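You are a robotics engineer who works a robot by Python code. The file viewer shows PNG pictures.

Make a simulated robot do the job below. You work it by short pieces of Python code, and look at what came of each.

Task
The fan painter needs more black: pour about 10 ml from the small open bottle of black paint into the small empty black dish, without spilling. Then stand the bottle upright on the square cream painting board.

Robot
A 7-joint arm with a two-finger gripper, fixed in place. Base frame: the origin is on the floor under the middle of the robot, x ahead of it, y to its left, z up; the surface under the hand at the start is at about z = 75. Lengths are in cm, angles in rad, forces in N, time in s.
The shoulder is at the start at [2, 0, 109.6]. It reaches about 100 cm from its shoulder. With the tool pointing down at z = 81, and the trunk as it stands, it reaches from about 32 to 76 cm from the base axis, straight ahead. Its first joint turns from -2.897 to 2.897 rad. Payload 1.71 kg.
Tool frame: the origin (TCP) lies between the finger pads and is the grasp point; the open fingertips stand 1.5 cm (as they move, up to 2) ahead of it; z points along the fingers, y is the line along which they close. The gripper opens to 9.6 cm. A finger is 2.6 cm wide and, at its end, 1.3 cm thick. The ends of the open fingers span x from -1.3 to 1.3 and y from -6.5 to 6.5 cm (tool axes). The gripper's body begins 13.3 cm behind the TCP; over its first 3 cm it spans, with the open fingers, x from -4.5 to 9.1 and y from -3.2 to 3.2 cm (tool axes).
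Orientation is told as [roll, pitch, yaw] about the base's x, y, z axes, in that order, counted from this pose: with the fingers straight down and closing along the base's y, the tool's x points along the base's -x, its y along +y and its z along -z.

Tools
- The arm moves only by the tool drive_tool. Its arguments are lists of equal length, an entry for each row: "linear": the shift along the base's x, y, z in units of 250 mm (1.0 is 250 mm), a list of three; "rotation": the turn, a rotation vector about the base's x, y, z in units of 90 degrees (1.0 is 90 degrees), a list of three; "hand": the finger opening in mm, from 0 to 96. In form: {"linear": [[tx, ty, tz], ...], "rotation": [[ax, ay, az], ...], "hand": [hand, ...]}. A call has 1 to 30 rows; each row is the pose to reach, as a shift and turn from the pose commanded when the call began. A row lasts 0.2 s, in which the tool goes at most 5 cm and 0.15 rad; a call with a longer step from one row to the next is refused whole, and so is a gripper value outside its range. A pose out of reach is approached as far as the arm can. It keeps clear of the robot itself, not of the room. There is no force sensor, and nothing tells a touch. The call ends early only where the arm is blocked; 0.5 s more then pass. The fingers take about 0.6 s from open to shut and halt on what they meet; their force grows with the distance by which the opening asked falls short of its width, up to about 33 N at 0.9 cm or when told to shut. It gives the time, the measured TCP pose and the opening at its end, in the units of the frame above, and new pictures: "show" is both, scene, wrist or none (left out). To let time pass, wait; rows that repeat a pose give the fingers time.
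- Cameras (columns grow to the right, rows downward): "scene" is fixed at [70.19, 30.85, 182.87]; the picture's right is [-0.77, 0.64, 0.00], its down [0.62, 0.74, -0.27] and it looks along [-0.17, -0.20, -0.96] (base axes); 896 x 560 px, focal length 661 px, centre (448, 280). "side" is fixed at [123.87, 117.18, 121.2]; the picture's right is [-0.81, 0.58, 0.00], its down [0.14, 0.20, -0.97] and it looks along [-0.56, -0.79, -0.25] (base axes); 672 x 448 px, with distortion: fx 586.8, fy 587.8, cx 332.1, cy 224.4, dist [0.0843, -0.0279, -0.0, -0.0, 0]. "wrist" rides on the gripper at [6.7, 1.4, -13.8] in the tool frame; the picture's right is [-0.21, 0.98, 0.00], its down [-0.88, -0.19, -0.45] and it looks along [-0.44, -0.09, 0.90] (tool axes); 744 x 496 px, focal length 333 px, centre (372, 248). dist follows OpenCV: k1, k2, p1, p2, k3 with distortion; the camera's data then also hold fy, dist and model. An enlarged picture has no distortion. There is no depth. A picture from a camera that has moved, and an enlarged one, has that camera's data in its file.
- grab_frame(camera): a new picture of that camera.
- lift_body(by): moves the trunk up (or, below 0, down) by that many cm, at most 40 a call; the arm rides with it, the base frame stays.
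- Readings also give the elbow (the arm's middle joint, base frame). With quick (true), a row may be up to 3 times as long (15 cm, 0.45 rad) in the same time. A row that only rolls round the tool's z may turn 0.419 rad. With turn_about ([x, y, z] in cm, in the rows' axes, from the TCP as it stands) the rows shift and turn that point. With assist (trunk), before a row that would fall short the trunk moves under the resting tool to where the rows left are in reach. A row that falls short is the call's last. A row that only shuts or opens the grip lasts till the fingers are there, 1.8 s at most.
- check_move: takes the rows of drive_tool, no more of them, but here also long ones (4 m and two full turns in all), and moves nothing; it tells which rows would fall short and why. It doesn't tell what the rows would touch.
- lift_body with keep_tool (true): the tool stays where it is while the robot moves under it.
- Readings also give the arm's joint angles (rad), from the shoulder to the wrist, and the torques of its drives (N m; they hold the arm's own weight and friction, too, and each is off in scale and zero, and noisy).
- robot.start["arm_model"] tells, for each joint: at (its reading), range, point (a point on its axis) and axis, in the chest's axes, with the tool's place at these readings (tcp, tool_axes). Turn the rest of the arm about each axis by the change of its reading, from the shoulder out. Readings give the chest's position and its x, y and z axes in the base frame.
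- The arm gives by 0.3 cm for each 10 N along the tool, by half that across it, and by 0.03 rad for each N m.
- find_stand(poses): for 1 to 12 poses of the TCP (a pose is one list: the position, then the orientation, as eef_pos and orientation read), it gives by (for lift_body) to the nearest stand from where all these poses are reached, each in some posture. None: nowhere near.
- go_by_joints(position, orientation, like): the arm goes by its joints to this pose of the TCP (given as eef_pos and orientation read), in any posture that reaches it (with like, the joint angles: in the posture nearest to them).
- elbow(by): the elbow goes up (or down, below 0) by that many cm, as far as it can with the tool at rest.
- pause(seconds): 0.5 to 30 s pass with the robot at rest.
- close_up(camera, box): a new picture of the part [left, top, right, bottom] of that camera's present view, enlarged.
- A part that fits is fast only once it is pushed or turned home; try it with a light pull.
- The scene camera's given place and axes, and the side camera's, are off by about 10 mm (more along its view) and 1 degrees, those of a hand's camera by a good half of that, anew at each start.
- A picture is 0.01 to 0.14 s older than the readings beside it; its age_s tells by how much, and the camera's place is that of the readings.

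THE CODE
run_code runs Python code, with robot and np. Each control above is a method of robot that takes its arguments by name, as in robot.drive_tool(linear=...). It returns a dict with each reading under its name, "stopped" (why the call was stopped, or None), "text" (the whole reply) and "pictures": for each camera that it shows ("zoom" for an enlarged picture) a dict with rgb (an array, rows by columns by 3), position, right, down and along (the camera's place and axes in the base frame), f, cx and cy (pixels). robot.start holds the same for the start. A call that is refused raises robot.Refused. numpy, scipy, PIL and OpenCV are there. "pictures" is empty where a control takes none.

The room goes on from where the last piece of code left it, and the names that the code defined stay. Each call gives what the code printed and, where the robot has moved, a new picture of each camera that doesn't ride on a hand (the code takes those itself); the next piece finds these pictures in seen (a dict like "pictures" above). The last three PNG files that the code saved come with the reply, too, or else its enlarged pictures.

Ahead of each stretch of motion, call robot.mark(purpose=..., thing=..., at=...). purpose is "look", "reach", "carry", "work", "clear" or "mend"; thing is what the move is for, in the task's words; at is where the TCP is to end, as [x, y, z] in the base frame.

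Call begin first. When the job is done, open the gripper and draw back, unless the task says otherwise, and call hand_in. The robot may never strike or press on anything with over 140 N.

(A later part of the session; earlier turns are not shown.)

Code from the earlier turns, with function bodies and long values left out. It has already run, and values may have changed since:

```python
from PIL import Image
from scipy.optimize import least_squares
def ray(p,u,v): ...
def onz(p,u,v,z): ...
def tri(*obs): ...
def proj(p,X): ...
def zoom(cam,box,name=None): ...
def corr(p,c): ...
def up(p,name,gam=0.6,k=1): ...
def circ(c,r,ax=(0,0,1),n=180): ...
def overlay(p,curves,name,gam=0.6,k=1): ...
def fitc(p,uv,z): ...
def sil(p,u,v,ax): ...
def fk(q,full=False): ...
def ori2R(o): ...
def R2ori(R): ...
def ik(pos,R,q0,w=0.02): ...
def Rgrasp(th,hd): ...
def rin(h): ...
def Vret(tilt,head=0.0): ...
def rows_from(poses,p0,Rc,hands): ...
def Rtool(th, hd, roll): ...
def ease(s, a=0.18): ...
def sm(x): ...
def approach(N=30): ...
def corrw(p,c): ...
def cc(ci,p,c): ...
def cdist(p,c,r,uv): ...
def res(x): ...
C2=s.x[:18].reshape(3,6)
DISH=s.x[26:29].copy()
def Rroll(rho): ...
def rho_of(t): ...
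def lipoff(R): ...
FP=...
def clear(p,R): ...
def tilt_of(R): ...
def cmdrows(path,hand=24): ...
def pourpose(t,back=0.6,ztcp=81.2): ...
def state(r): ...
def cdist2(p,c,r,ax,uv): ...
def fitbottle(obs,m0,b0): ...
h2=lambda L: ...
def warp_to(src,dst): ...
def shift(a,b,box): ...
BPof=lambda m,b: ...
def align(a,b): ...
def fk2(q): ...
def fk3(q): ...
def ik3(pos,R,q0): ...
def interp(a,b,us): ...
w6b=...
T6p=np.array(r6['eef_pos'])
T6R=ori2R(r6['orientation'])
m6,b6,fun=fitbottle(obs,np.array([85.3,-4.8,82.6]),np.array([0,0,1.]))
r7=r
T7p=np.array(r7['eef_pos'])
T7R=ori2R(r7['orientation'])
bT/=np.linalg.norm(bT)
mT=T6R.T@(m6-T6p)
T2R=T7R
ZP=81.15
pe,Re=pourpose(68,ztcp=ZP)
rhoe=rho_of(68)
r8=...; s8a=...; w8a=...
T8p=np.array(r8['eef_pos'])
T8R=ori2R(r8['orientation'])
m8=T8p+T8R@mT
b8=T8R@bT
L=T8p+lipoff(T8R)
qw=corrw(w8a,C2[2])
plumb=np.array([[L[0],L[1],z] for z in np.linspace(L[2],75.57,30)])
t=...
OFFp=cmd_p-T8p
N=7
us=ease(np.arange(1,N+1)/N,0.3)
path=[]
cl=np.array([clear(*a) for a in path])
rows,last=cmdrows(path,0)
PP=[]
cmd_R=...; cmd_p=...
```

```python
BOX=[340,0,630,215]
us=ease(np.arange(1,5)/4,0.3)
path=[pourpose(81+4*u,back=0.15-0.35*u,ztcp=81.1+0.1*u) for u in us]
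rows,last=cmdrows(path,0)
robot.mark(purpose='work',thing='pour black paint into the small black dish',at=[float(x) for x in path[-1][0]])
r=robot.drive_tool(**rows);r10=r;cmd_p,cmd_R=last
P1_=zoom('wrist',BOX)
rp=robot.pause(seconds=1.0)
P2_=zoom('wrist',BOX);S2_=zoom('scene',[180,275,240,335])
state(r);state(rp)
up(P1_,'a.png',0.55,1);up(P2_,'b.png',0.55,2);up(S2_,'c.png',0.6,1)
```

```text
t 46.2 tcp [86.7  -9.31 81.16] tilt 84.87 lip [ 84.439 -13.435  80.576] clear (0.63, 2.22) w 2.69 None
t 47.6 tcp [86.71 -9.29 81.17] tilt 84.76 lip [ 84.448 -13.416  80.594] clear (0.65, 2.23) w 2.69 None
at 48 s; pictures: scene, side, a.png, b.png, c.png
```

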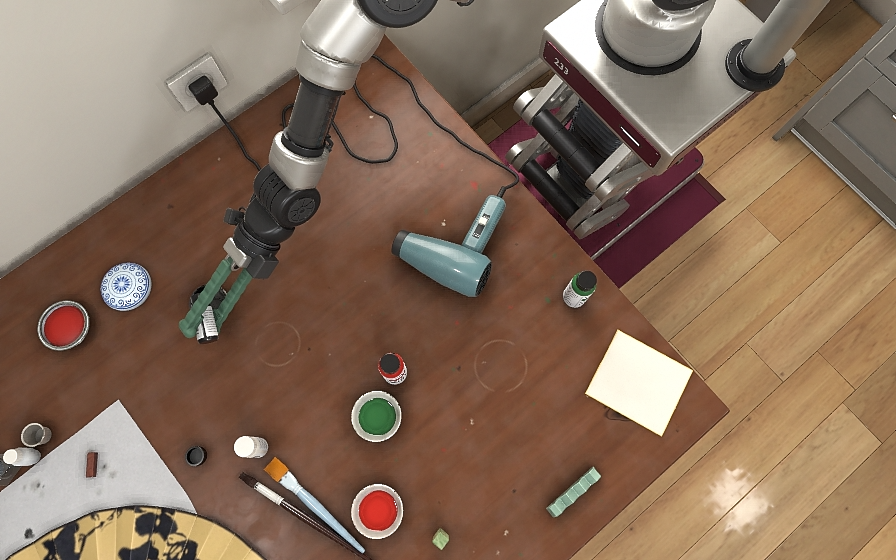

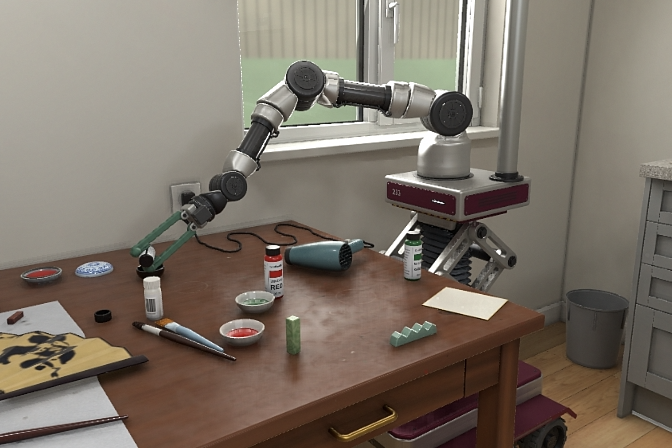

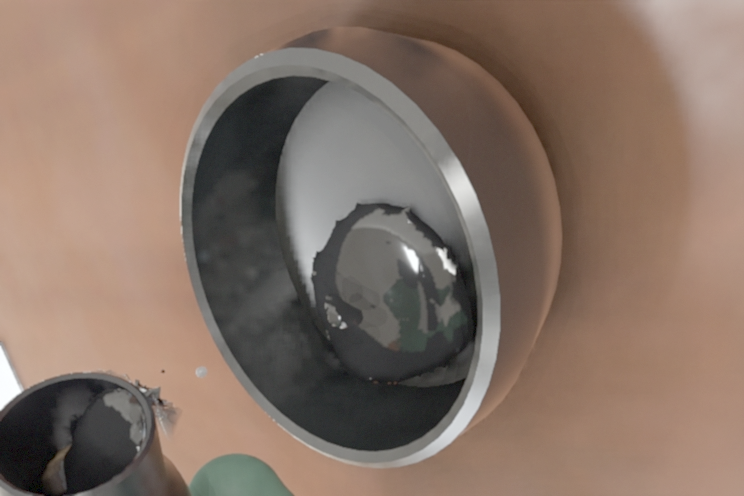

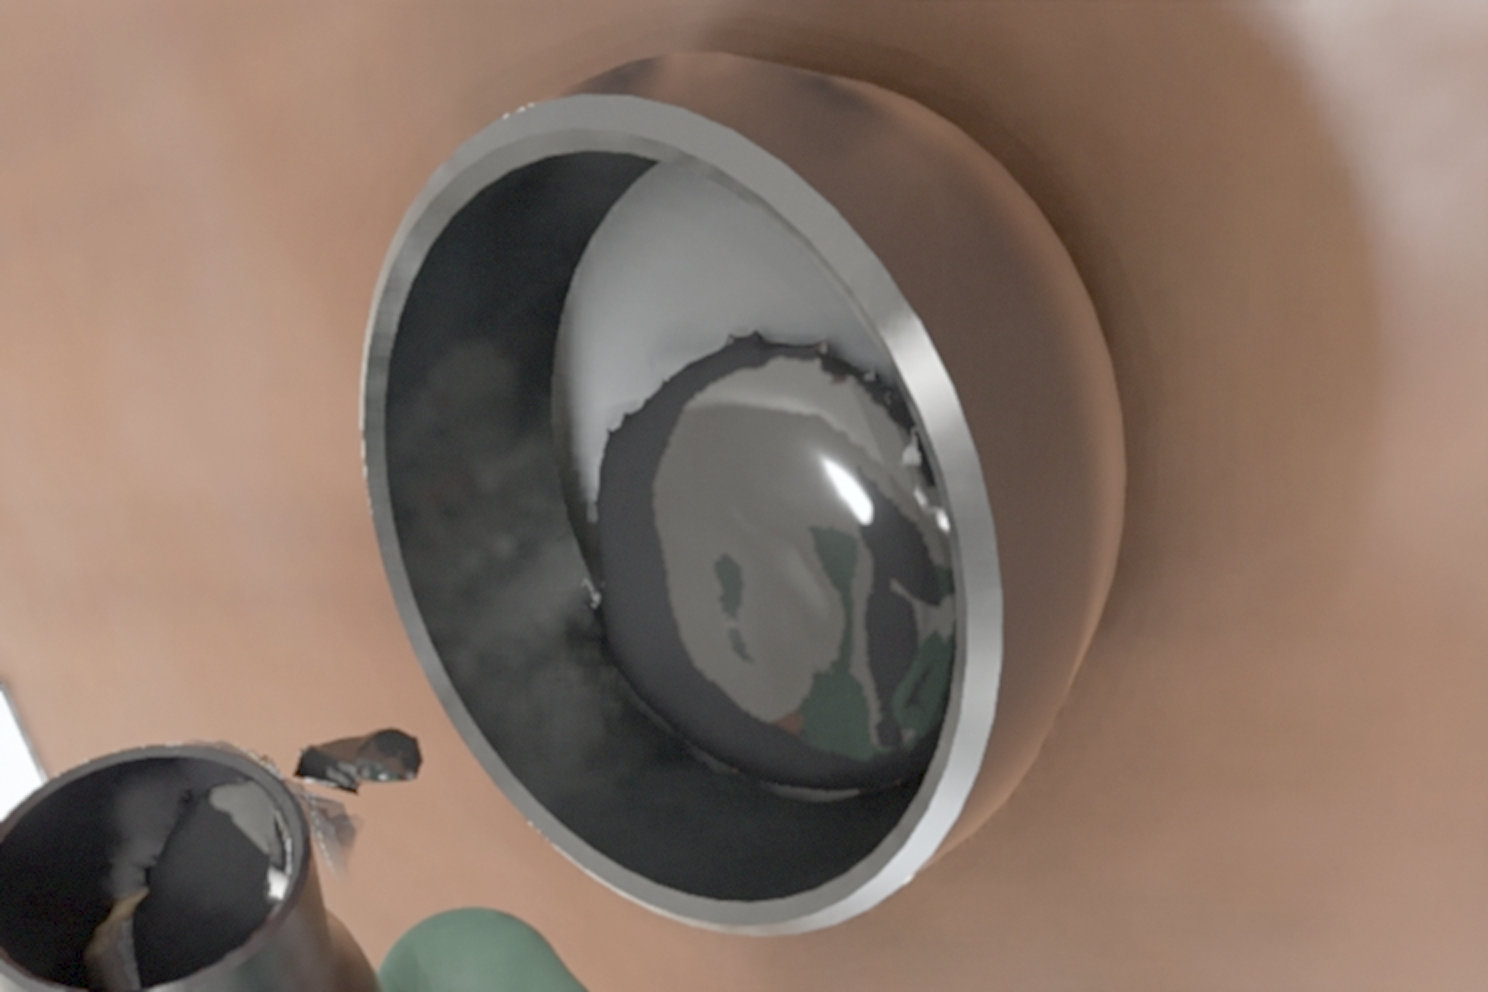

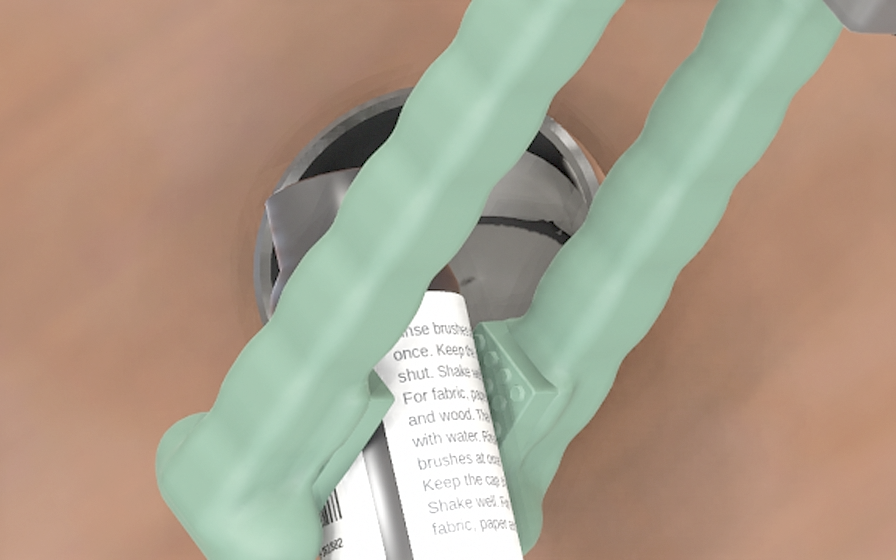

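```python
us=np.arange(1,14)/13
path=[pourpose(85+2*u,back=-0.2-0.1*u,ztcp=81.2) for u in us]
rows,last=cmdrows(path,0)
robot.mark(purpose='work',thing='pour black paint into the small black dish',at=[float(x) for x in path[-1][0]])
r=robot.drive_tool(**rows);r11=r;cmd_p,cmd_R=last
P3_=zoom('wrist',BOX);S3_=zoom('scene',[180,275,240,335]);N3_=zoom('wrist',[305,140,455,240])
state(r)
up(P3_,'a.png',0.5,2);up(S3_,'b.png',0.6,1);up(N3_,'c.png',0.45,1)
```

```text
t 51.2 tcp [86.73 -9.32 81.12] tilt 86.9 lip [ 84.401 -13.379  80.382] clear (0.67, 2.15) w 2.69 None
at 52 s; pictures: scene, side, a.png, b.png, c.png
```

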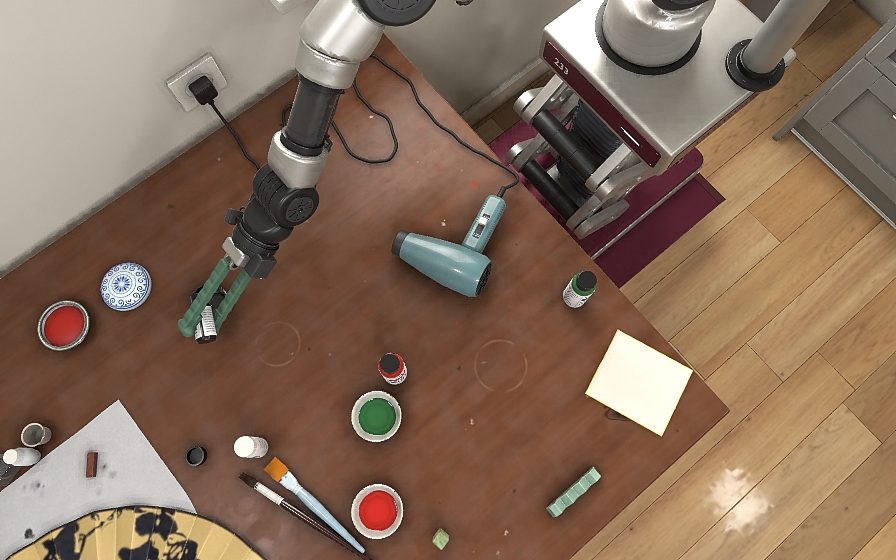

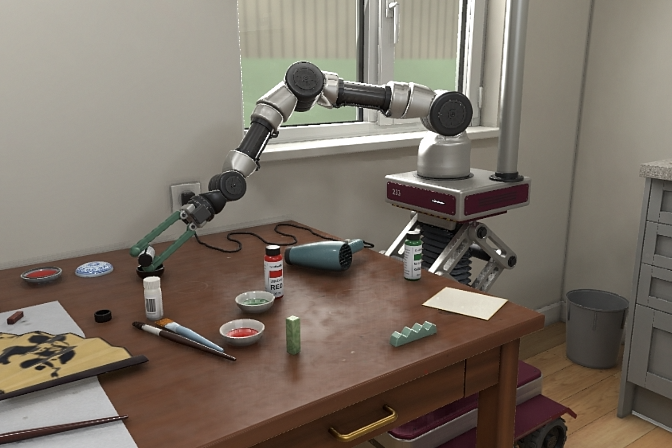

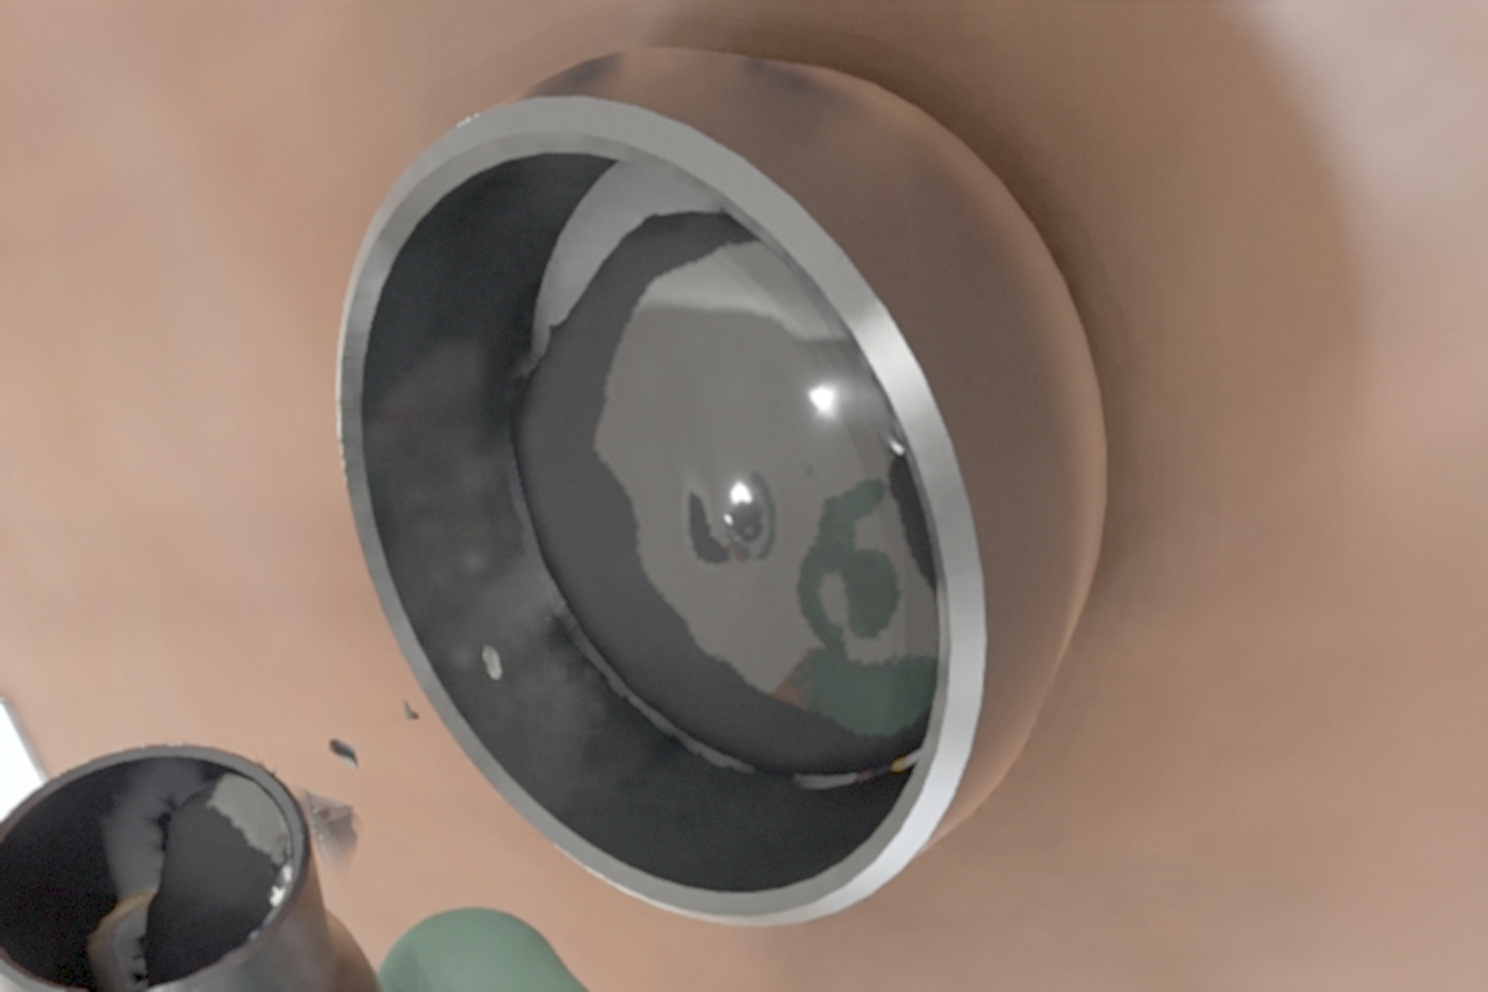

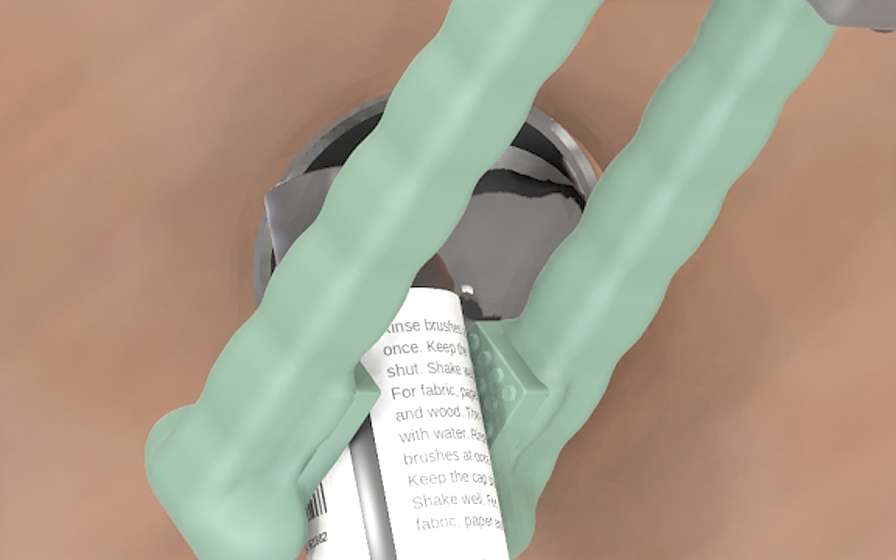

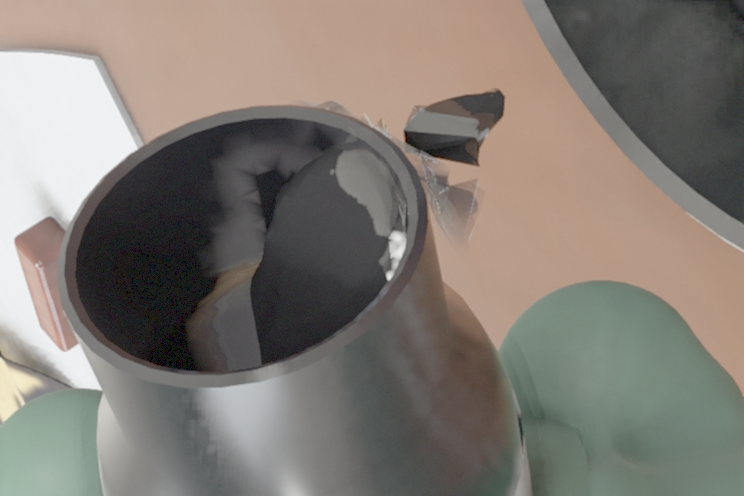

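```python
def rwall(d): return np.interp(d,[0,0.45,0.9,1.66],[2.5,2.68,2.83,2.79])   # d above the floor's edge
def dishcam(p,inner):
    q=corrw(p,C2[2])
    s=least_squares(lambda x:np.r_[cdist2(q,DISH+x,2.79,(0,0,1),inner),x*3],np.zeros(3),max_nfev=8);return q,DISH+s.x,s.fun
def lev(q,D,uv):
    out=[]
    for u,v in uv:
        ds=np.arange(-0.4,1.6,0.01);o,d=ray(q,u,v);P=o+((D[2]-1.66+ds-o[2])/d[2])[:,None]*d
        e=np.linalg.norm(P[:,:2]-D[:2],axis=1)-np.where(ds<0,2.5,rwall(ds));i=np.where(e>0)[0]
        out.append(round(float(ds[i.max()]),2) if len(i) else None)
    return out
q,D,f=dishcam(P3_,h2([(362,410),(560,152),(735,893),(420,650),(430,210),(570,835)]));print(D-DISH,np.round(f,1))
print('floor edge',lev(q,D,h2([(533,330),(555,240),(600,178)])),'paint',lev(q,D,h2([(513,440),(530,520),(572,620),(650,715),(750,770),(830,778)])))
overlay(q,[circ(D,2.79,n=90)]+[circ(D+[0,0,-1.66+d],rwall(d),n=90) for d in (0,0.25,0.5)],'a.png',0.5,2)
```

```text
[-0.123  0.054 -0.08 ] [ 0.7 -0.6  0.9 -0.5  0.5 -1.4 -0.4  0.2 -0.2]
floor edge [-0.02, 0.0, -0.12] paint [0.17, 0.19, 0.23, 0.25, 0.22, 0.16]
at 52 s; pictures: a.png
```

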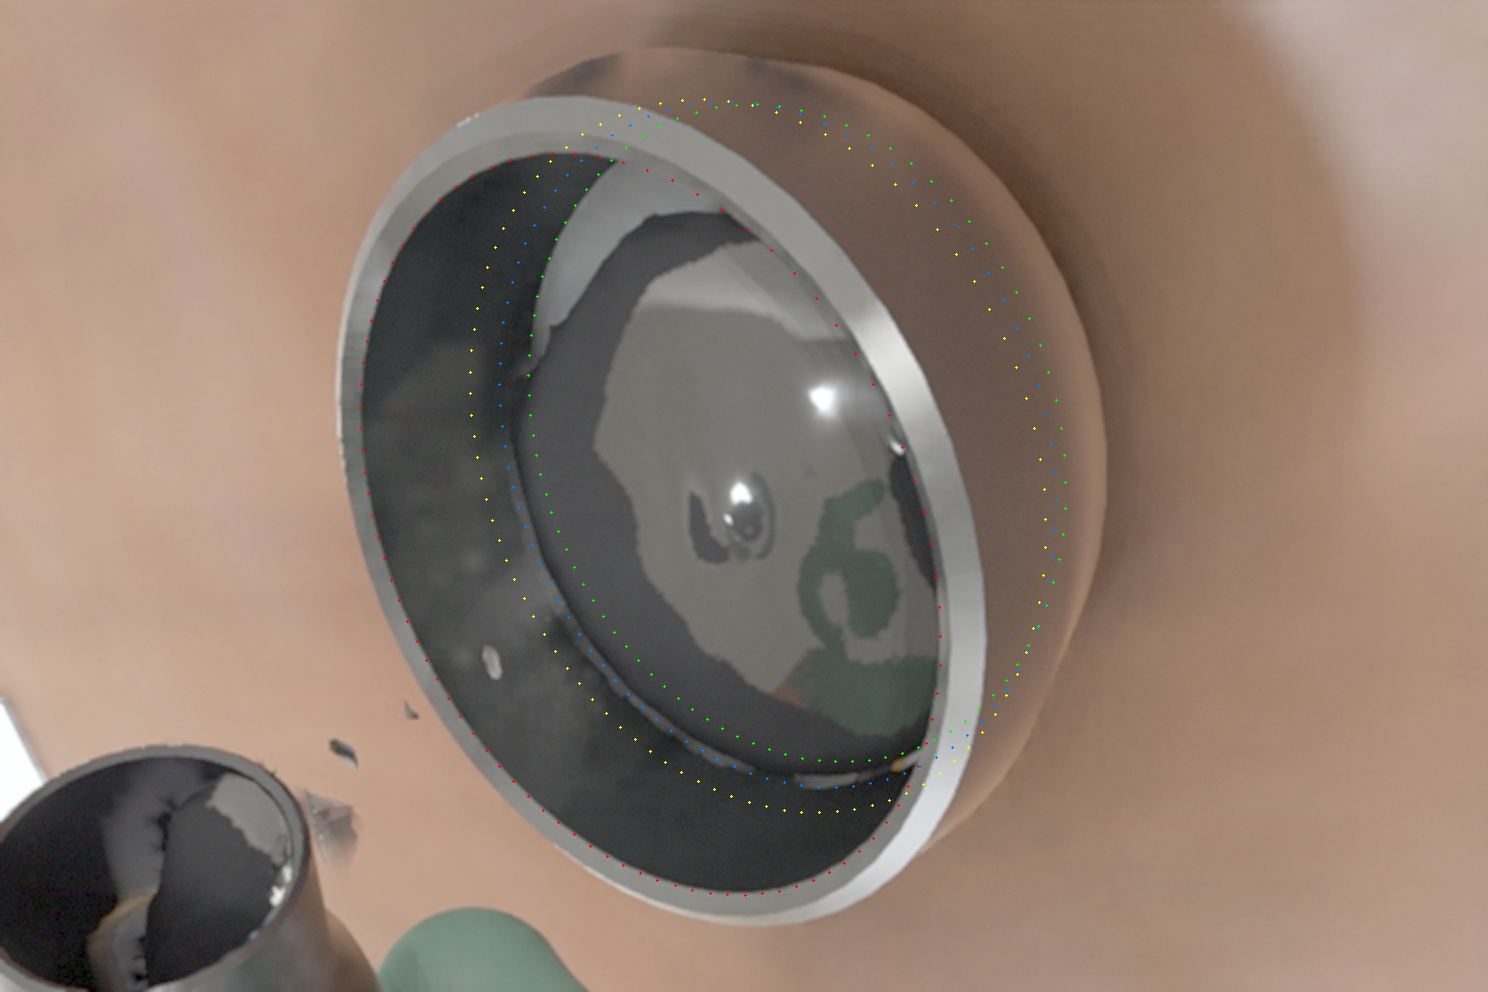

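```python
q2,D2,f=dishcam(P2_,h2([(385,430),(600,151),(760,898),(440,660),(455,212),(590,840)]));print(D2-DISH,np.round(f,1))
qs=corr(S2_,C2[0])
sfit=least_squares(lambda x:np.r_[cdist2(qs,DISH+[x[0],x[1],0],3.078,(0,0,1),[(254,260),(400,91),(300,155),(560,122),(598,170)])],np.zeros(2));Ds=DISH+[*sfit.x,0];print(Ds-DISH,sfit.fun)
ew=h2([(612,430),(640,408),(668,382),(700,358),(728,342),(755,335),(790,345),(822,345),(870,375),(890,398)])
es=[(481,217),(500,218),(520,220),(545,224),(557,225),(568,233)]
for dz in (-0.3,-0.2,-0.1,0,0.1,0.2):
    A=np.array([onz(q2,u,v,D2[2]-1.66+dz)[:2]-D2[:2] for u,v in ew]);B=np.array([onz(qs,u,v,Ds[2]-1.66+dz)[:2]-Ds[:2] for u,v in es])
    print(dz,'wrist',np.round(A,2).tolist(),'\n   scene',np.round(B,2).tolist())
# dark spot in the floor's middle, in two wrist views
qq,Dq,f=dishcam(PP[0],[(273,160),(380,15),(430,371),(315,305),(300,60)]);print(Dq-DISH,np.round(f,1))
for dz in (-0.3,-0.2,-0.1,0,0.1): print(dz,onz(qq,442,186,Dq[2]-1.66+dz)[:2]-Dq[:2])
```

```text
[ 0.1    0.044 -0.122] [-0.   0.2 -0.4 -0.6 -0.2  1.1  0.3  0.1 -0.4]
[-0.038 -0.03   0.   ] [-3.362  1.519  0.36  -0.651 -2.496]
-0.3 wrist [[2.04, -0.39], [1.65, -0.55], [1.27, -0.74], [0.88, -0.89], [0.56, -0.98], [0.28, -1.0], [-0.04, -0.9], [-0.33, -0.87], [-0.72, -0.62], [-0.87, -0.45]] 
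   scene [[-0.75, -0.83], [-1.0, -0.6], [-1.26, -0.34], [-1.56, 0.0], [-1.71, 0.16], [-1.78, 0.4]]
-0.2 wrist [[1.93, -0.42], [1.54, -0.58], [1.17, -0.76], [0.78, -0.92], [0.47, -1.01], [0.19, -1.03], [-0.13, -0.93], [-0.42, -0.9], [-0.81, -0.65], [-0.95, -0.48]] 
   scene [[-0.76, -0.79], [-1.01, -0.56], [-1.27, -0.3], [-1.57, 0.05], [-1.73, 0.2], [-1.8, 0.44]]
-0.1 wrist [[1.81, -0.45], [1.43, -0.61], [1.06, -0.79], [0.68, -0.94], [0.37, -1.03], [0.09, -1.06], [-0.22, -0.95], [-0.51, -0.93], [-0.89, -0.68], [-1.04, -0.51]] 
   scene [[-0.77, -0.75], [-1.02, -0.51], [-1.28, -0.26], [-1.58, 0.09], [-1.74, 0.24], [-1.81, 0.48]]
0 wrist [[1.7, -0.49], [1.32, -0.64], [0.96, -0.82], [0.58, -0.97], [0.27, -1.06], [-0.0, -1.08], [-0.31, -0.98], [-0.6, -0.95], [-0.98, -0.71], [-1.12, -0.54]] 
   scene [[-0.78, -0.7], [-1.04, -0.47], [-1.29, -0.22], [-1.59, 0.13], [-1.75, 0.28], [-1.82, 0.53]]
0.1 wrist [[1.59, -0.52], [1.21, -0.67], [0.85, -0.85], [0.48, -1.0], [0.17, -1.09], [-0.1, -1.11], [-0.4, -1.01], [-0.69, -0.98], [-1.06, -0.74], [-1.2, -0.58]] 
   scene [[-0.8, -0.66], [-1.05, -0.43], [-1.3, -0.17], [-1.61, 0.17], [-1.76, 0.32], [-1.83, 0.57]]
0.2 wrist [[1.48, -0.55], [1.11, -0.71], [0.75, -0.88], [0.37, -1.03], [0.07, -1.11], [-0.19, -1.14], [-0.49, -1.04], [-0.77, -1.01], [-1.15, -0.77], [-1.29, -0.61]] 
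   scene [[-0.81, -0.62], [-1.06, -0.39], [-1.32, -0.13], [-1.62, 0.21], [-1.77, 0.36], [-1.84, 0.61]]
[ 0.025  0.101 -0.108] [ 1.2  0.4 -0.1 -0.2 -1.1  0.1  0.3 -0.3]
-0.3 [0.449 0.174]
-0.2 [0.36  0.141]
-0.1 [0.272 0.107]
0 [0.183 0.074]
0.1 [0.095 0.04 ]
at 52 s; pictures: none, as the robot has not moved
```

```python
us=np.arange(1,20)/19
path=[pourpose(87+1.5*u,back=-0.3-0.15*u,ztcp=81.2) for u in us]
rows,last=cmdrows(path,0)
robot.mark(purpose='work',thing='pour black paint into the small black dish',at=[float(x) for x in path[-1][0]])
r=robot.drive_tool(**rows);r12=r;cmd_p,cmd_R=last
P4_=zoom('wrist',BOX);S4_=zoom('scene',[180,275,240,335]);N4_=zoom('wrist',[305,140,455,240])
state(r)
up(P4_,'a.png',0.5,2);up(S4_,'b.png',0.6,1);up(N4_,'c.png',0.45,1)
```

```text
t 56.5 tcp [86.67 -9.46 81.14] tilt 88.48 lip [ 84.27  -13.452  80.28 ] clear (0.64, 2.16) w 2.69 None
at 57 s; pictures: scene, side, a.png, b.png, c.png
```

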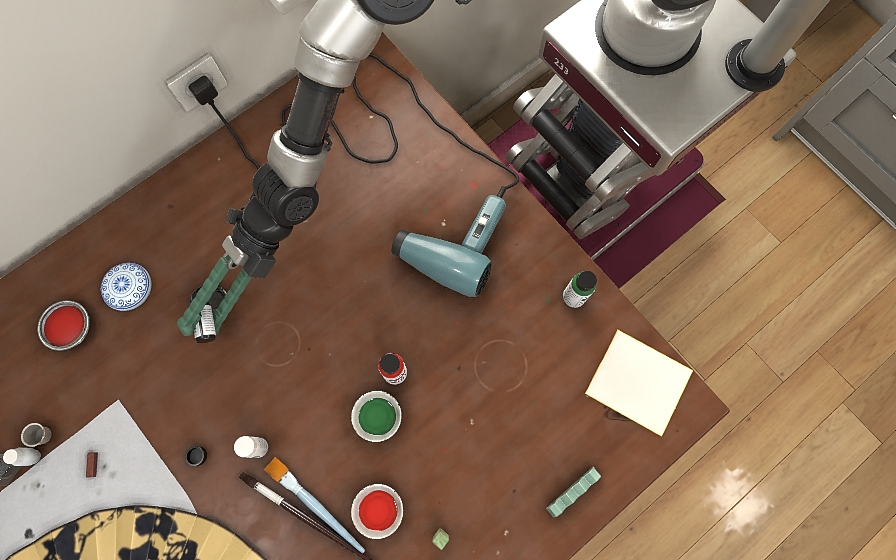

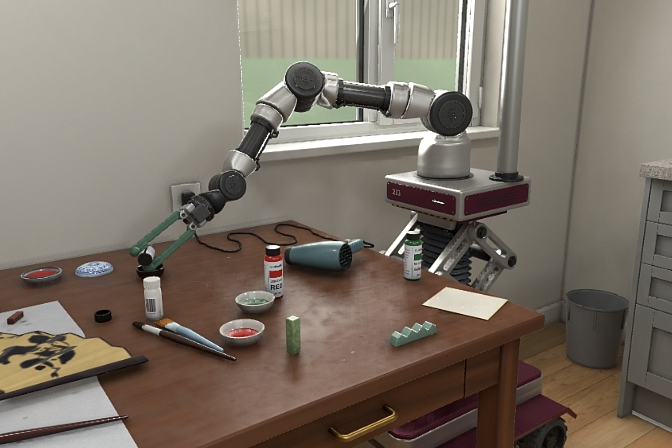

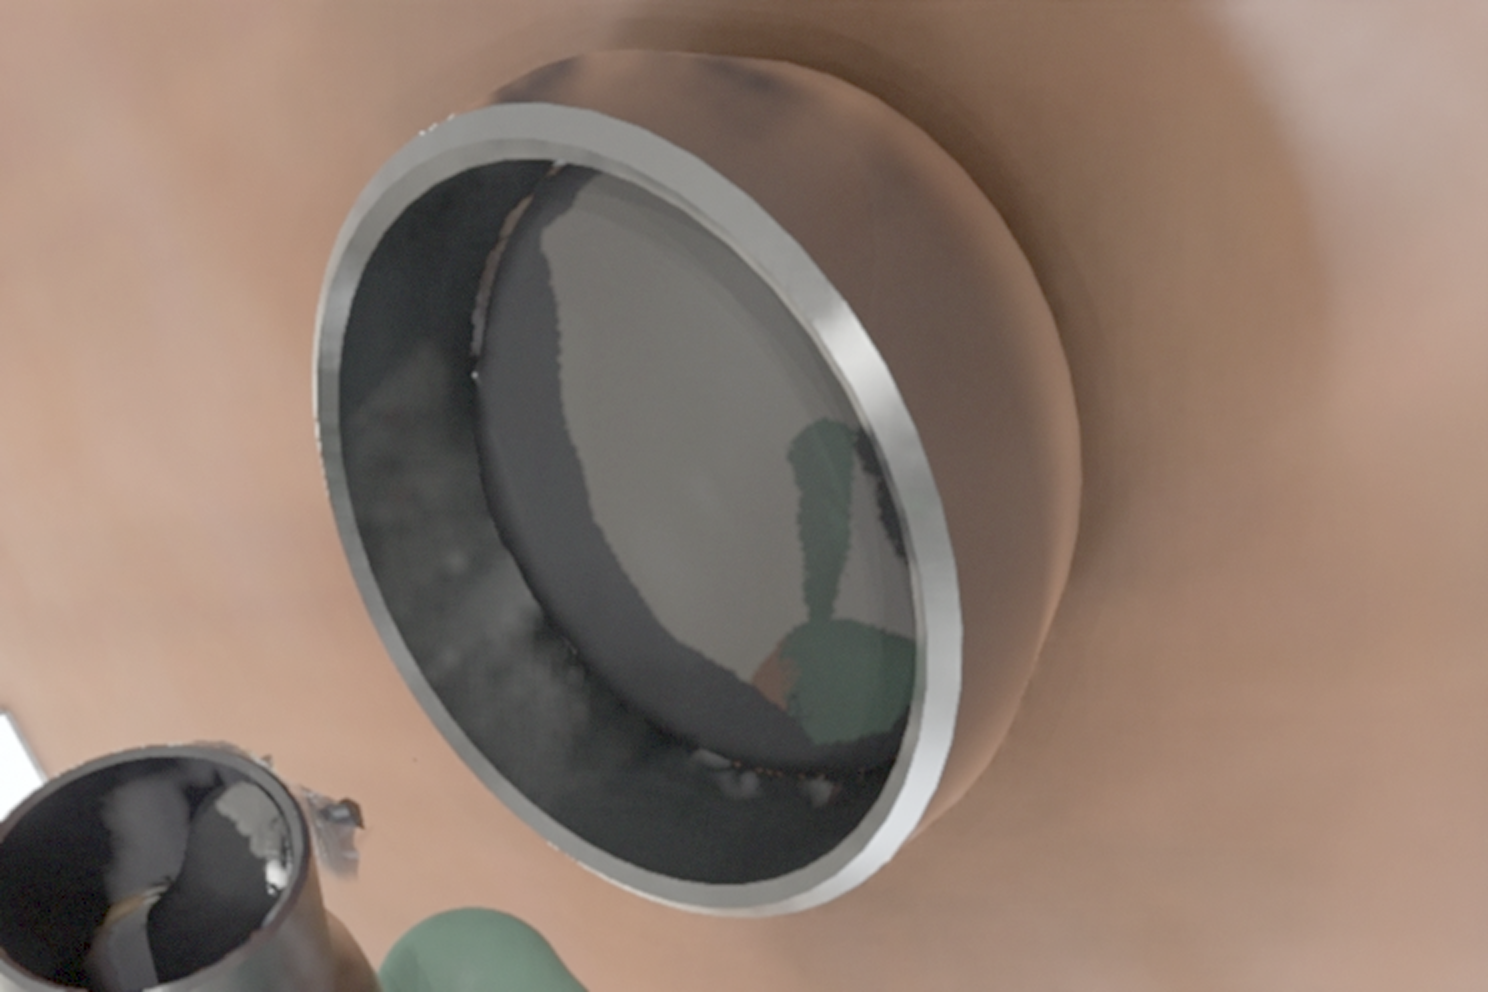

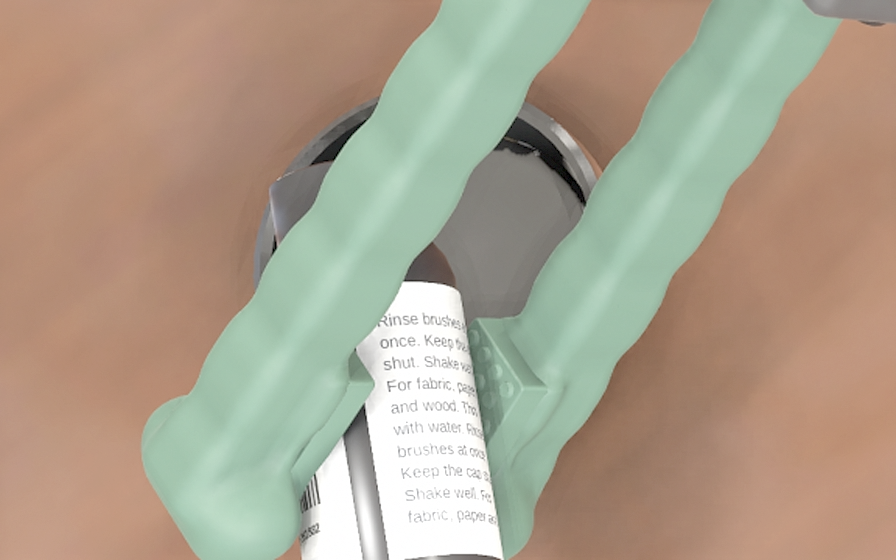

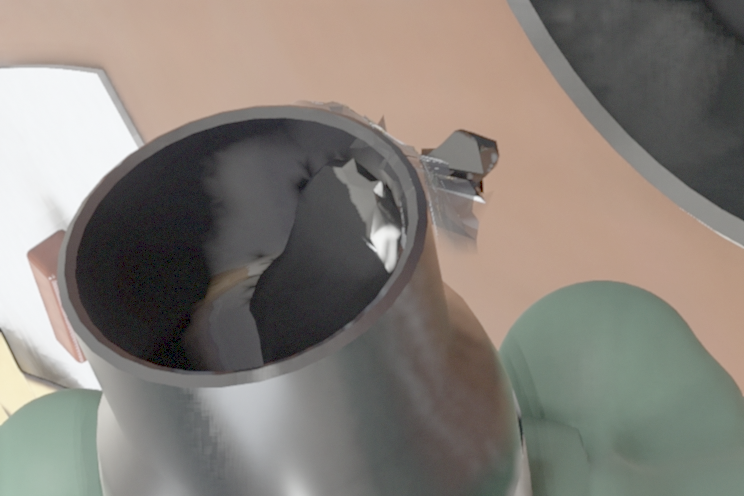

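```python
q,D,f=dishcam(P4_,h2([(339,410),(525,160),(725,884),(400,640),(400,210),(560,828)]));print(D-DISH,np.round(f,1))
print('paint',lev(q,D,h2([(545,180),(500,255),(482,330),(479,420),(497,520),(545,610),(620,700),(700,750),(790,774)])))
def vdish(d):
    x=np.linspace(0,d,200);return float((np.pi*rwall(x)**2).mean()*d)
print([(d,round(vdish(d),1)) for d in (0.25,0.3,0.35,0.4,0.45,0.5)])
overlay(q,[circ(D,2.79,n=90)]+[circ(D+[0,0,-1.66+d],rwall(d),n=90) for d in (0,0.25,0.47)],'a.png',0.5,2)
# bottle pose from the wrist picture alone, in the camera's own frame
qn=corrw(N4_,C2[2]);q6=corrw(w6b,C2[2])
B6=np.c_[q6['right'],q6['down'],q6['along']];mC=B6.T@(m6-q6['position']);bC=B6.T@((b6+[0,0,1])/2)
def inbottle(qn,uv):
    Bn=np.c_[qn['right'],qn['down'],qn['along']];m=qn['position']+Bn@mC;b=Bn@bC;b/=np.linalg.norm(b);t=np.degrees(np.arccos(b[2]))
    for u,v in uv:
        o,d=ray(qn,u,v);ts=np.arange(3,20,0.005);P=o+ts[:,None]*d;h=-(P-m)@b;rr=np.linalg.norm((P-m)+h[:,None]*b,axis=1)
        i=np.where((h>0)&(rr>rin(h)))[0][0];lip=m[2]-1.05*np.sqrt(1-b[2]**2)
        print('tilt',round(t,1),'h',round(h[i],2),'head',round(P[i,2]-lip,2),'V',round(Vret(t,P[i,2]-lip),1))
    return m,b
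m,b=inbottle(qn,[(300,195),(275,260),(252,300),(260,355)])
inbottle(corrw(N3_,C2[2]),[(280,190),(262,260),(251,295),(260,355)])
print('tool frame',ori2R(r12['orientation']).T@(m-np.array(r12['eef_pos'])),ori2R(r12['orientation']).T@b)
```

```text
[ 0.099 -0.02  -0.05 ] [ 1.2  0.1  0.5 -0.5 -0.5 -0.8  0.3 -0.1 -0.2]
paint [0.11, 0.16, 0.19, 0.24, 0.31, 0.29, 0.3, 0.27, 0.26]
[(0.25, 5.1), (0.3, 6.2), (0.35, 7.3), (0.4, 8.4), (0.45, 9.5), (0.5, 10.6)]
tilt 88.5 h 0.69 head 0.2 V 7.0
tilt 88.5 h 1.4 head 0.37 V 9.9
tilt 88.5 h 1.96 head 0.49 V 12.1
tilt 88.5 h 2.63 head 0.53 V 12.9
tilt 86.9 h 0.64 head 0.28 V 10.4
tilt 86.9 h 1.32 head 0.45 V 13.4
tilt 86.9 h 1.89 head 0.46 V 13.6
tilt 86.9 h 2.63 head 0.48 V 13.9
tool frame [ 3.817 -0.081 -2.516] [ 0.871  0.004 -0.491]
at 57 s; pictures: a.png
```

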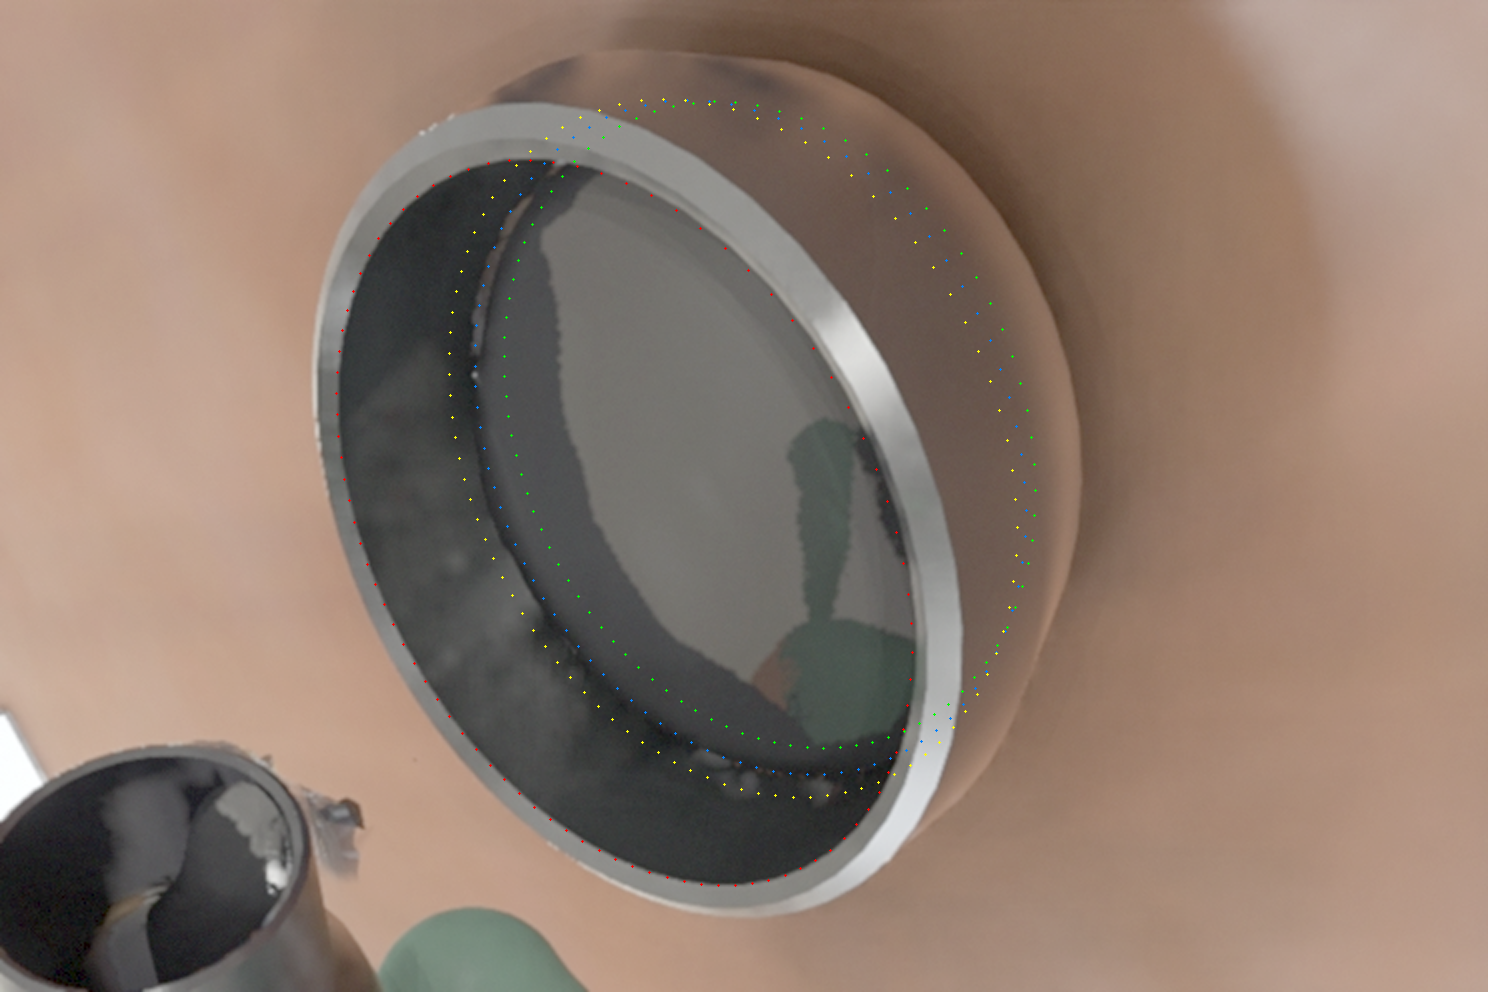

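```python
def mirror(q,D,uv):
    out=[]
    for u,v in uv:
        ds=np.arange(-0.3,1.2,0.005);o,d=ray(q,u,v);zm=2*(D[2]-1.66+ds)-D[2];P=o+((zm-o[2])/d[2])[:,None]*d
        e=np.linalg.norm(P[:,:2]-D[:2],axis=1)-2.79;i=np.where(e>0)[0];out.append(round(float(ds[i.max()]),2) if len(i) else None)
    return out
print('by mirror image',mirror(q,D,h2([(541,235),(555,300),(562,400),(594,520),(660,625),(750,682),(815,745)])))
us=np.arange(1,24)/23
path=[pourpose(88.5+3.5*(1-(1-u)**2),back=-0.45+0.1*u,ztcp=81.2) for u in us]
print(np.array([clear(*a) for a in path]).min(0))
rows,last=cmdrows(path,0)
robot.mark(purpose='work',thing='pour black paint into the small black dish',at=[float(x) for x in path[-1][0]])
r=robot.drive_tool(**rows);r13=r;cmd_p,cmd_R=last
P5_=zoom('wrist',BOX);S5_=zoom('scene',[180,275,240,335]);N5_=zoom('wrist',[305,140,455,240])
state(r)
up(P5_,'a.png',0.5,2);up(S5_,'b.png',0.6,1);up(N5_,'c.png',0.45,1)
```

```text
by mirror image [0.51, 0.37, 0.38, 0.43, 0.46, 0.39, 0.61]
[0.59 2.2 ]
t 62.1 tcp [86.79 -9.61 81.2 ] tilt 91.88 lip [ 84.263 -13.453  80.087] clear (0.78, 2.2) w 2.69 None
at 63 s; pictures: scene, side, a.png, b.png, c.png
```

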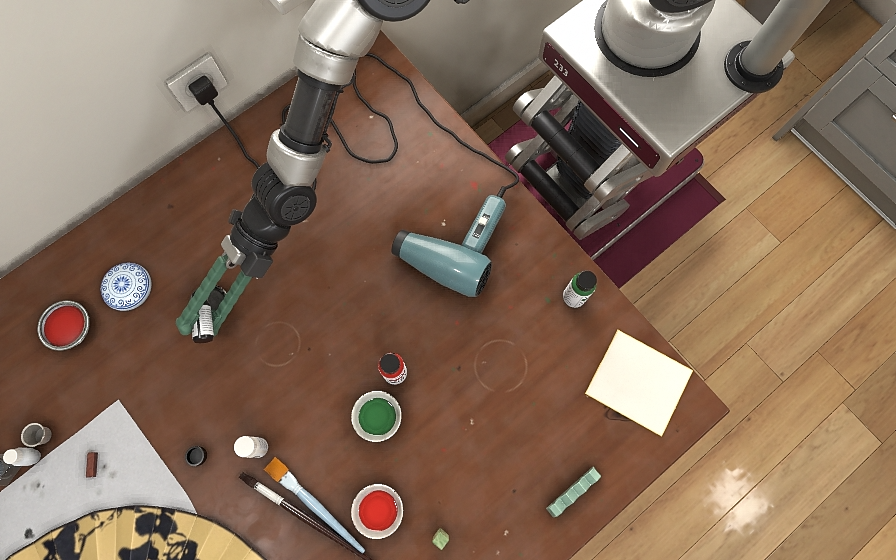

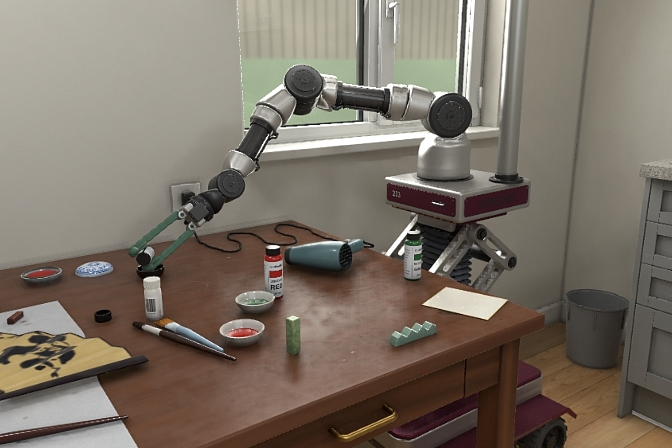

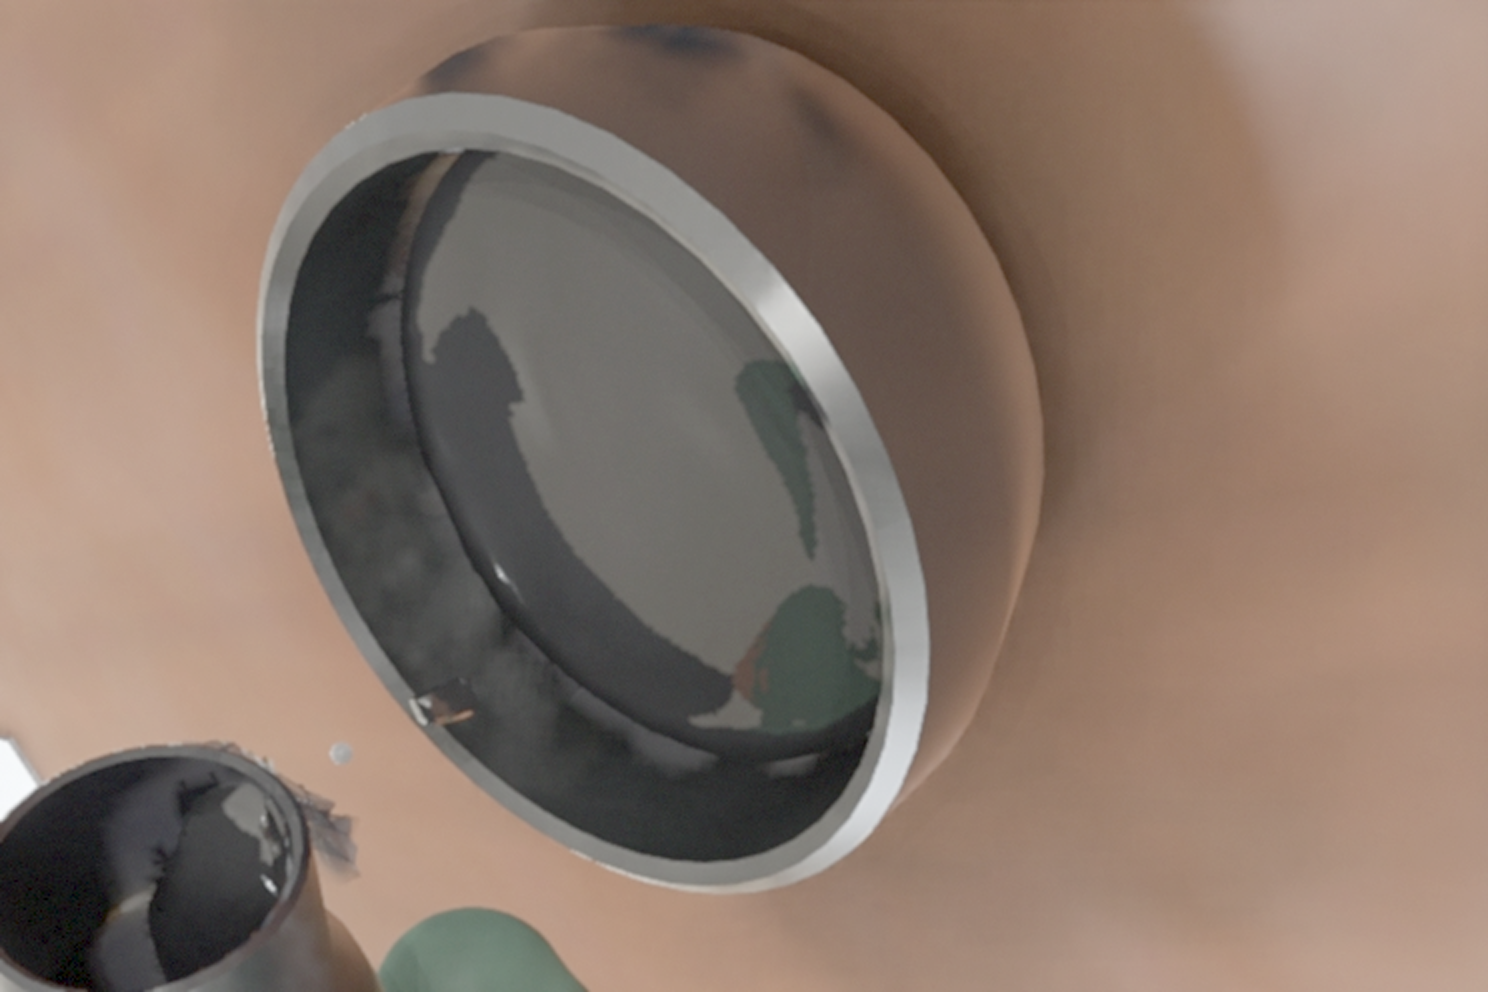

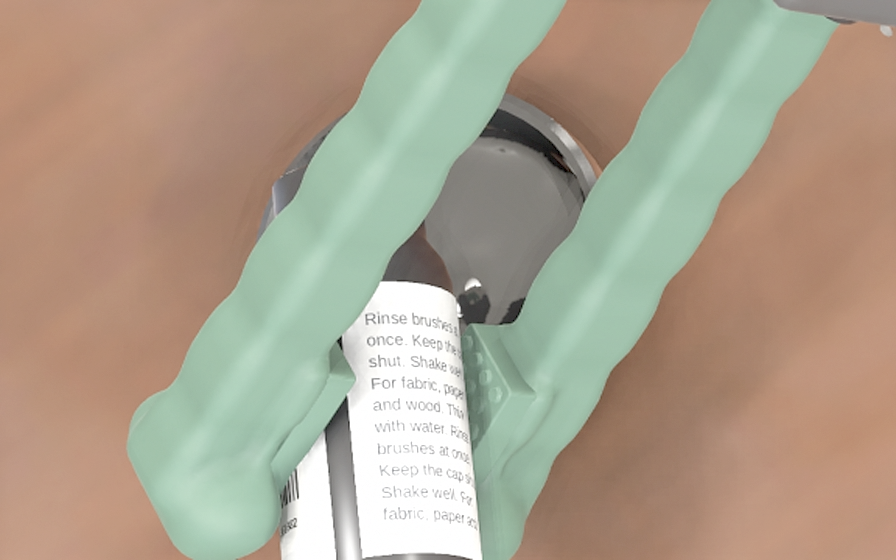

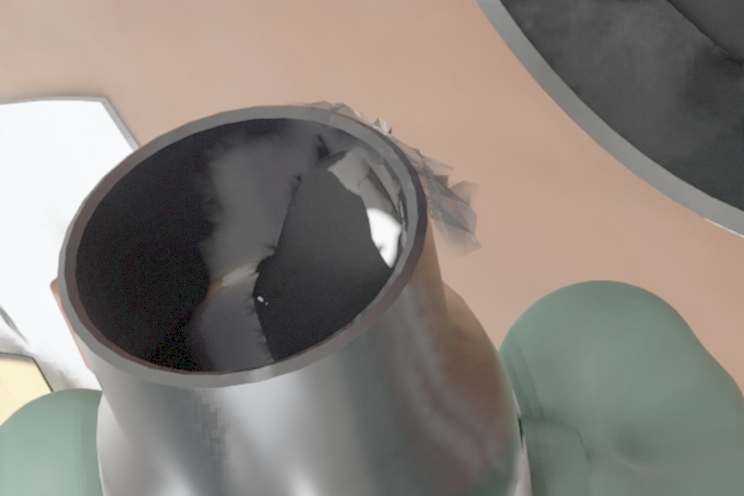

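```python
q,D,f=dishcam(P5_,h2([(285,360),(465,149),(705,861),(375,630),(345,195),(530,800)]));print(D-DISH,np.round(f,1))
print('paint',lev(q,D,h2([(445,180),(412,245),(402,330),(415,430),(450,525),(500,605),(570,680),(660,738),(760,757)])))
print('mirror',mirror(q,D,h2([(490,325),(520,390),(525,460),(560,535),(620,600),(690,655),(730,680)])))
overlay(q,[circ(D,2.79,n=90)]+[circ(D+[0,0,-1.66+d],rwall(d),n=90) for d in (0,0.25,0.47)],'a.png',0.5,2)
m,b=inbottle(corrw(N5_,C2[2]),[(298,185),(270,258),(255,300),(272,358)])
```

```text
[0.199 0.044 0.034] [-0.7  0.3 -0.   1.5 -0.1 -0.5  0.6  0.1  0.1]
paint [0.33, 0.42, 0.44, 0.46, 0.48, 0.48, 0.48, 0.48, 0.4]
mirror [0.49, 0.4, 0.52, 0.56, 0.54, 0.54, 0.56]
tilt 91.9 h 0.59 head 0.21 V 3.6
tilt 91.9 h 1.32 head 0.46 V 7.4
tilt 91.9 h 1.98 head 0.54 V 8.7
tilt 91.9 h 2.71 head 0.56 V 9.1
at 63 s; pictures: a.png
```

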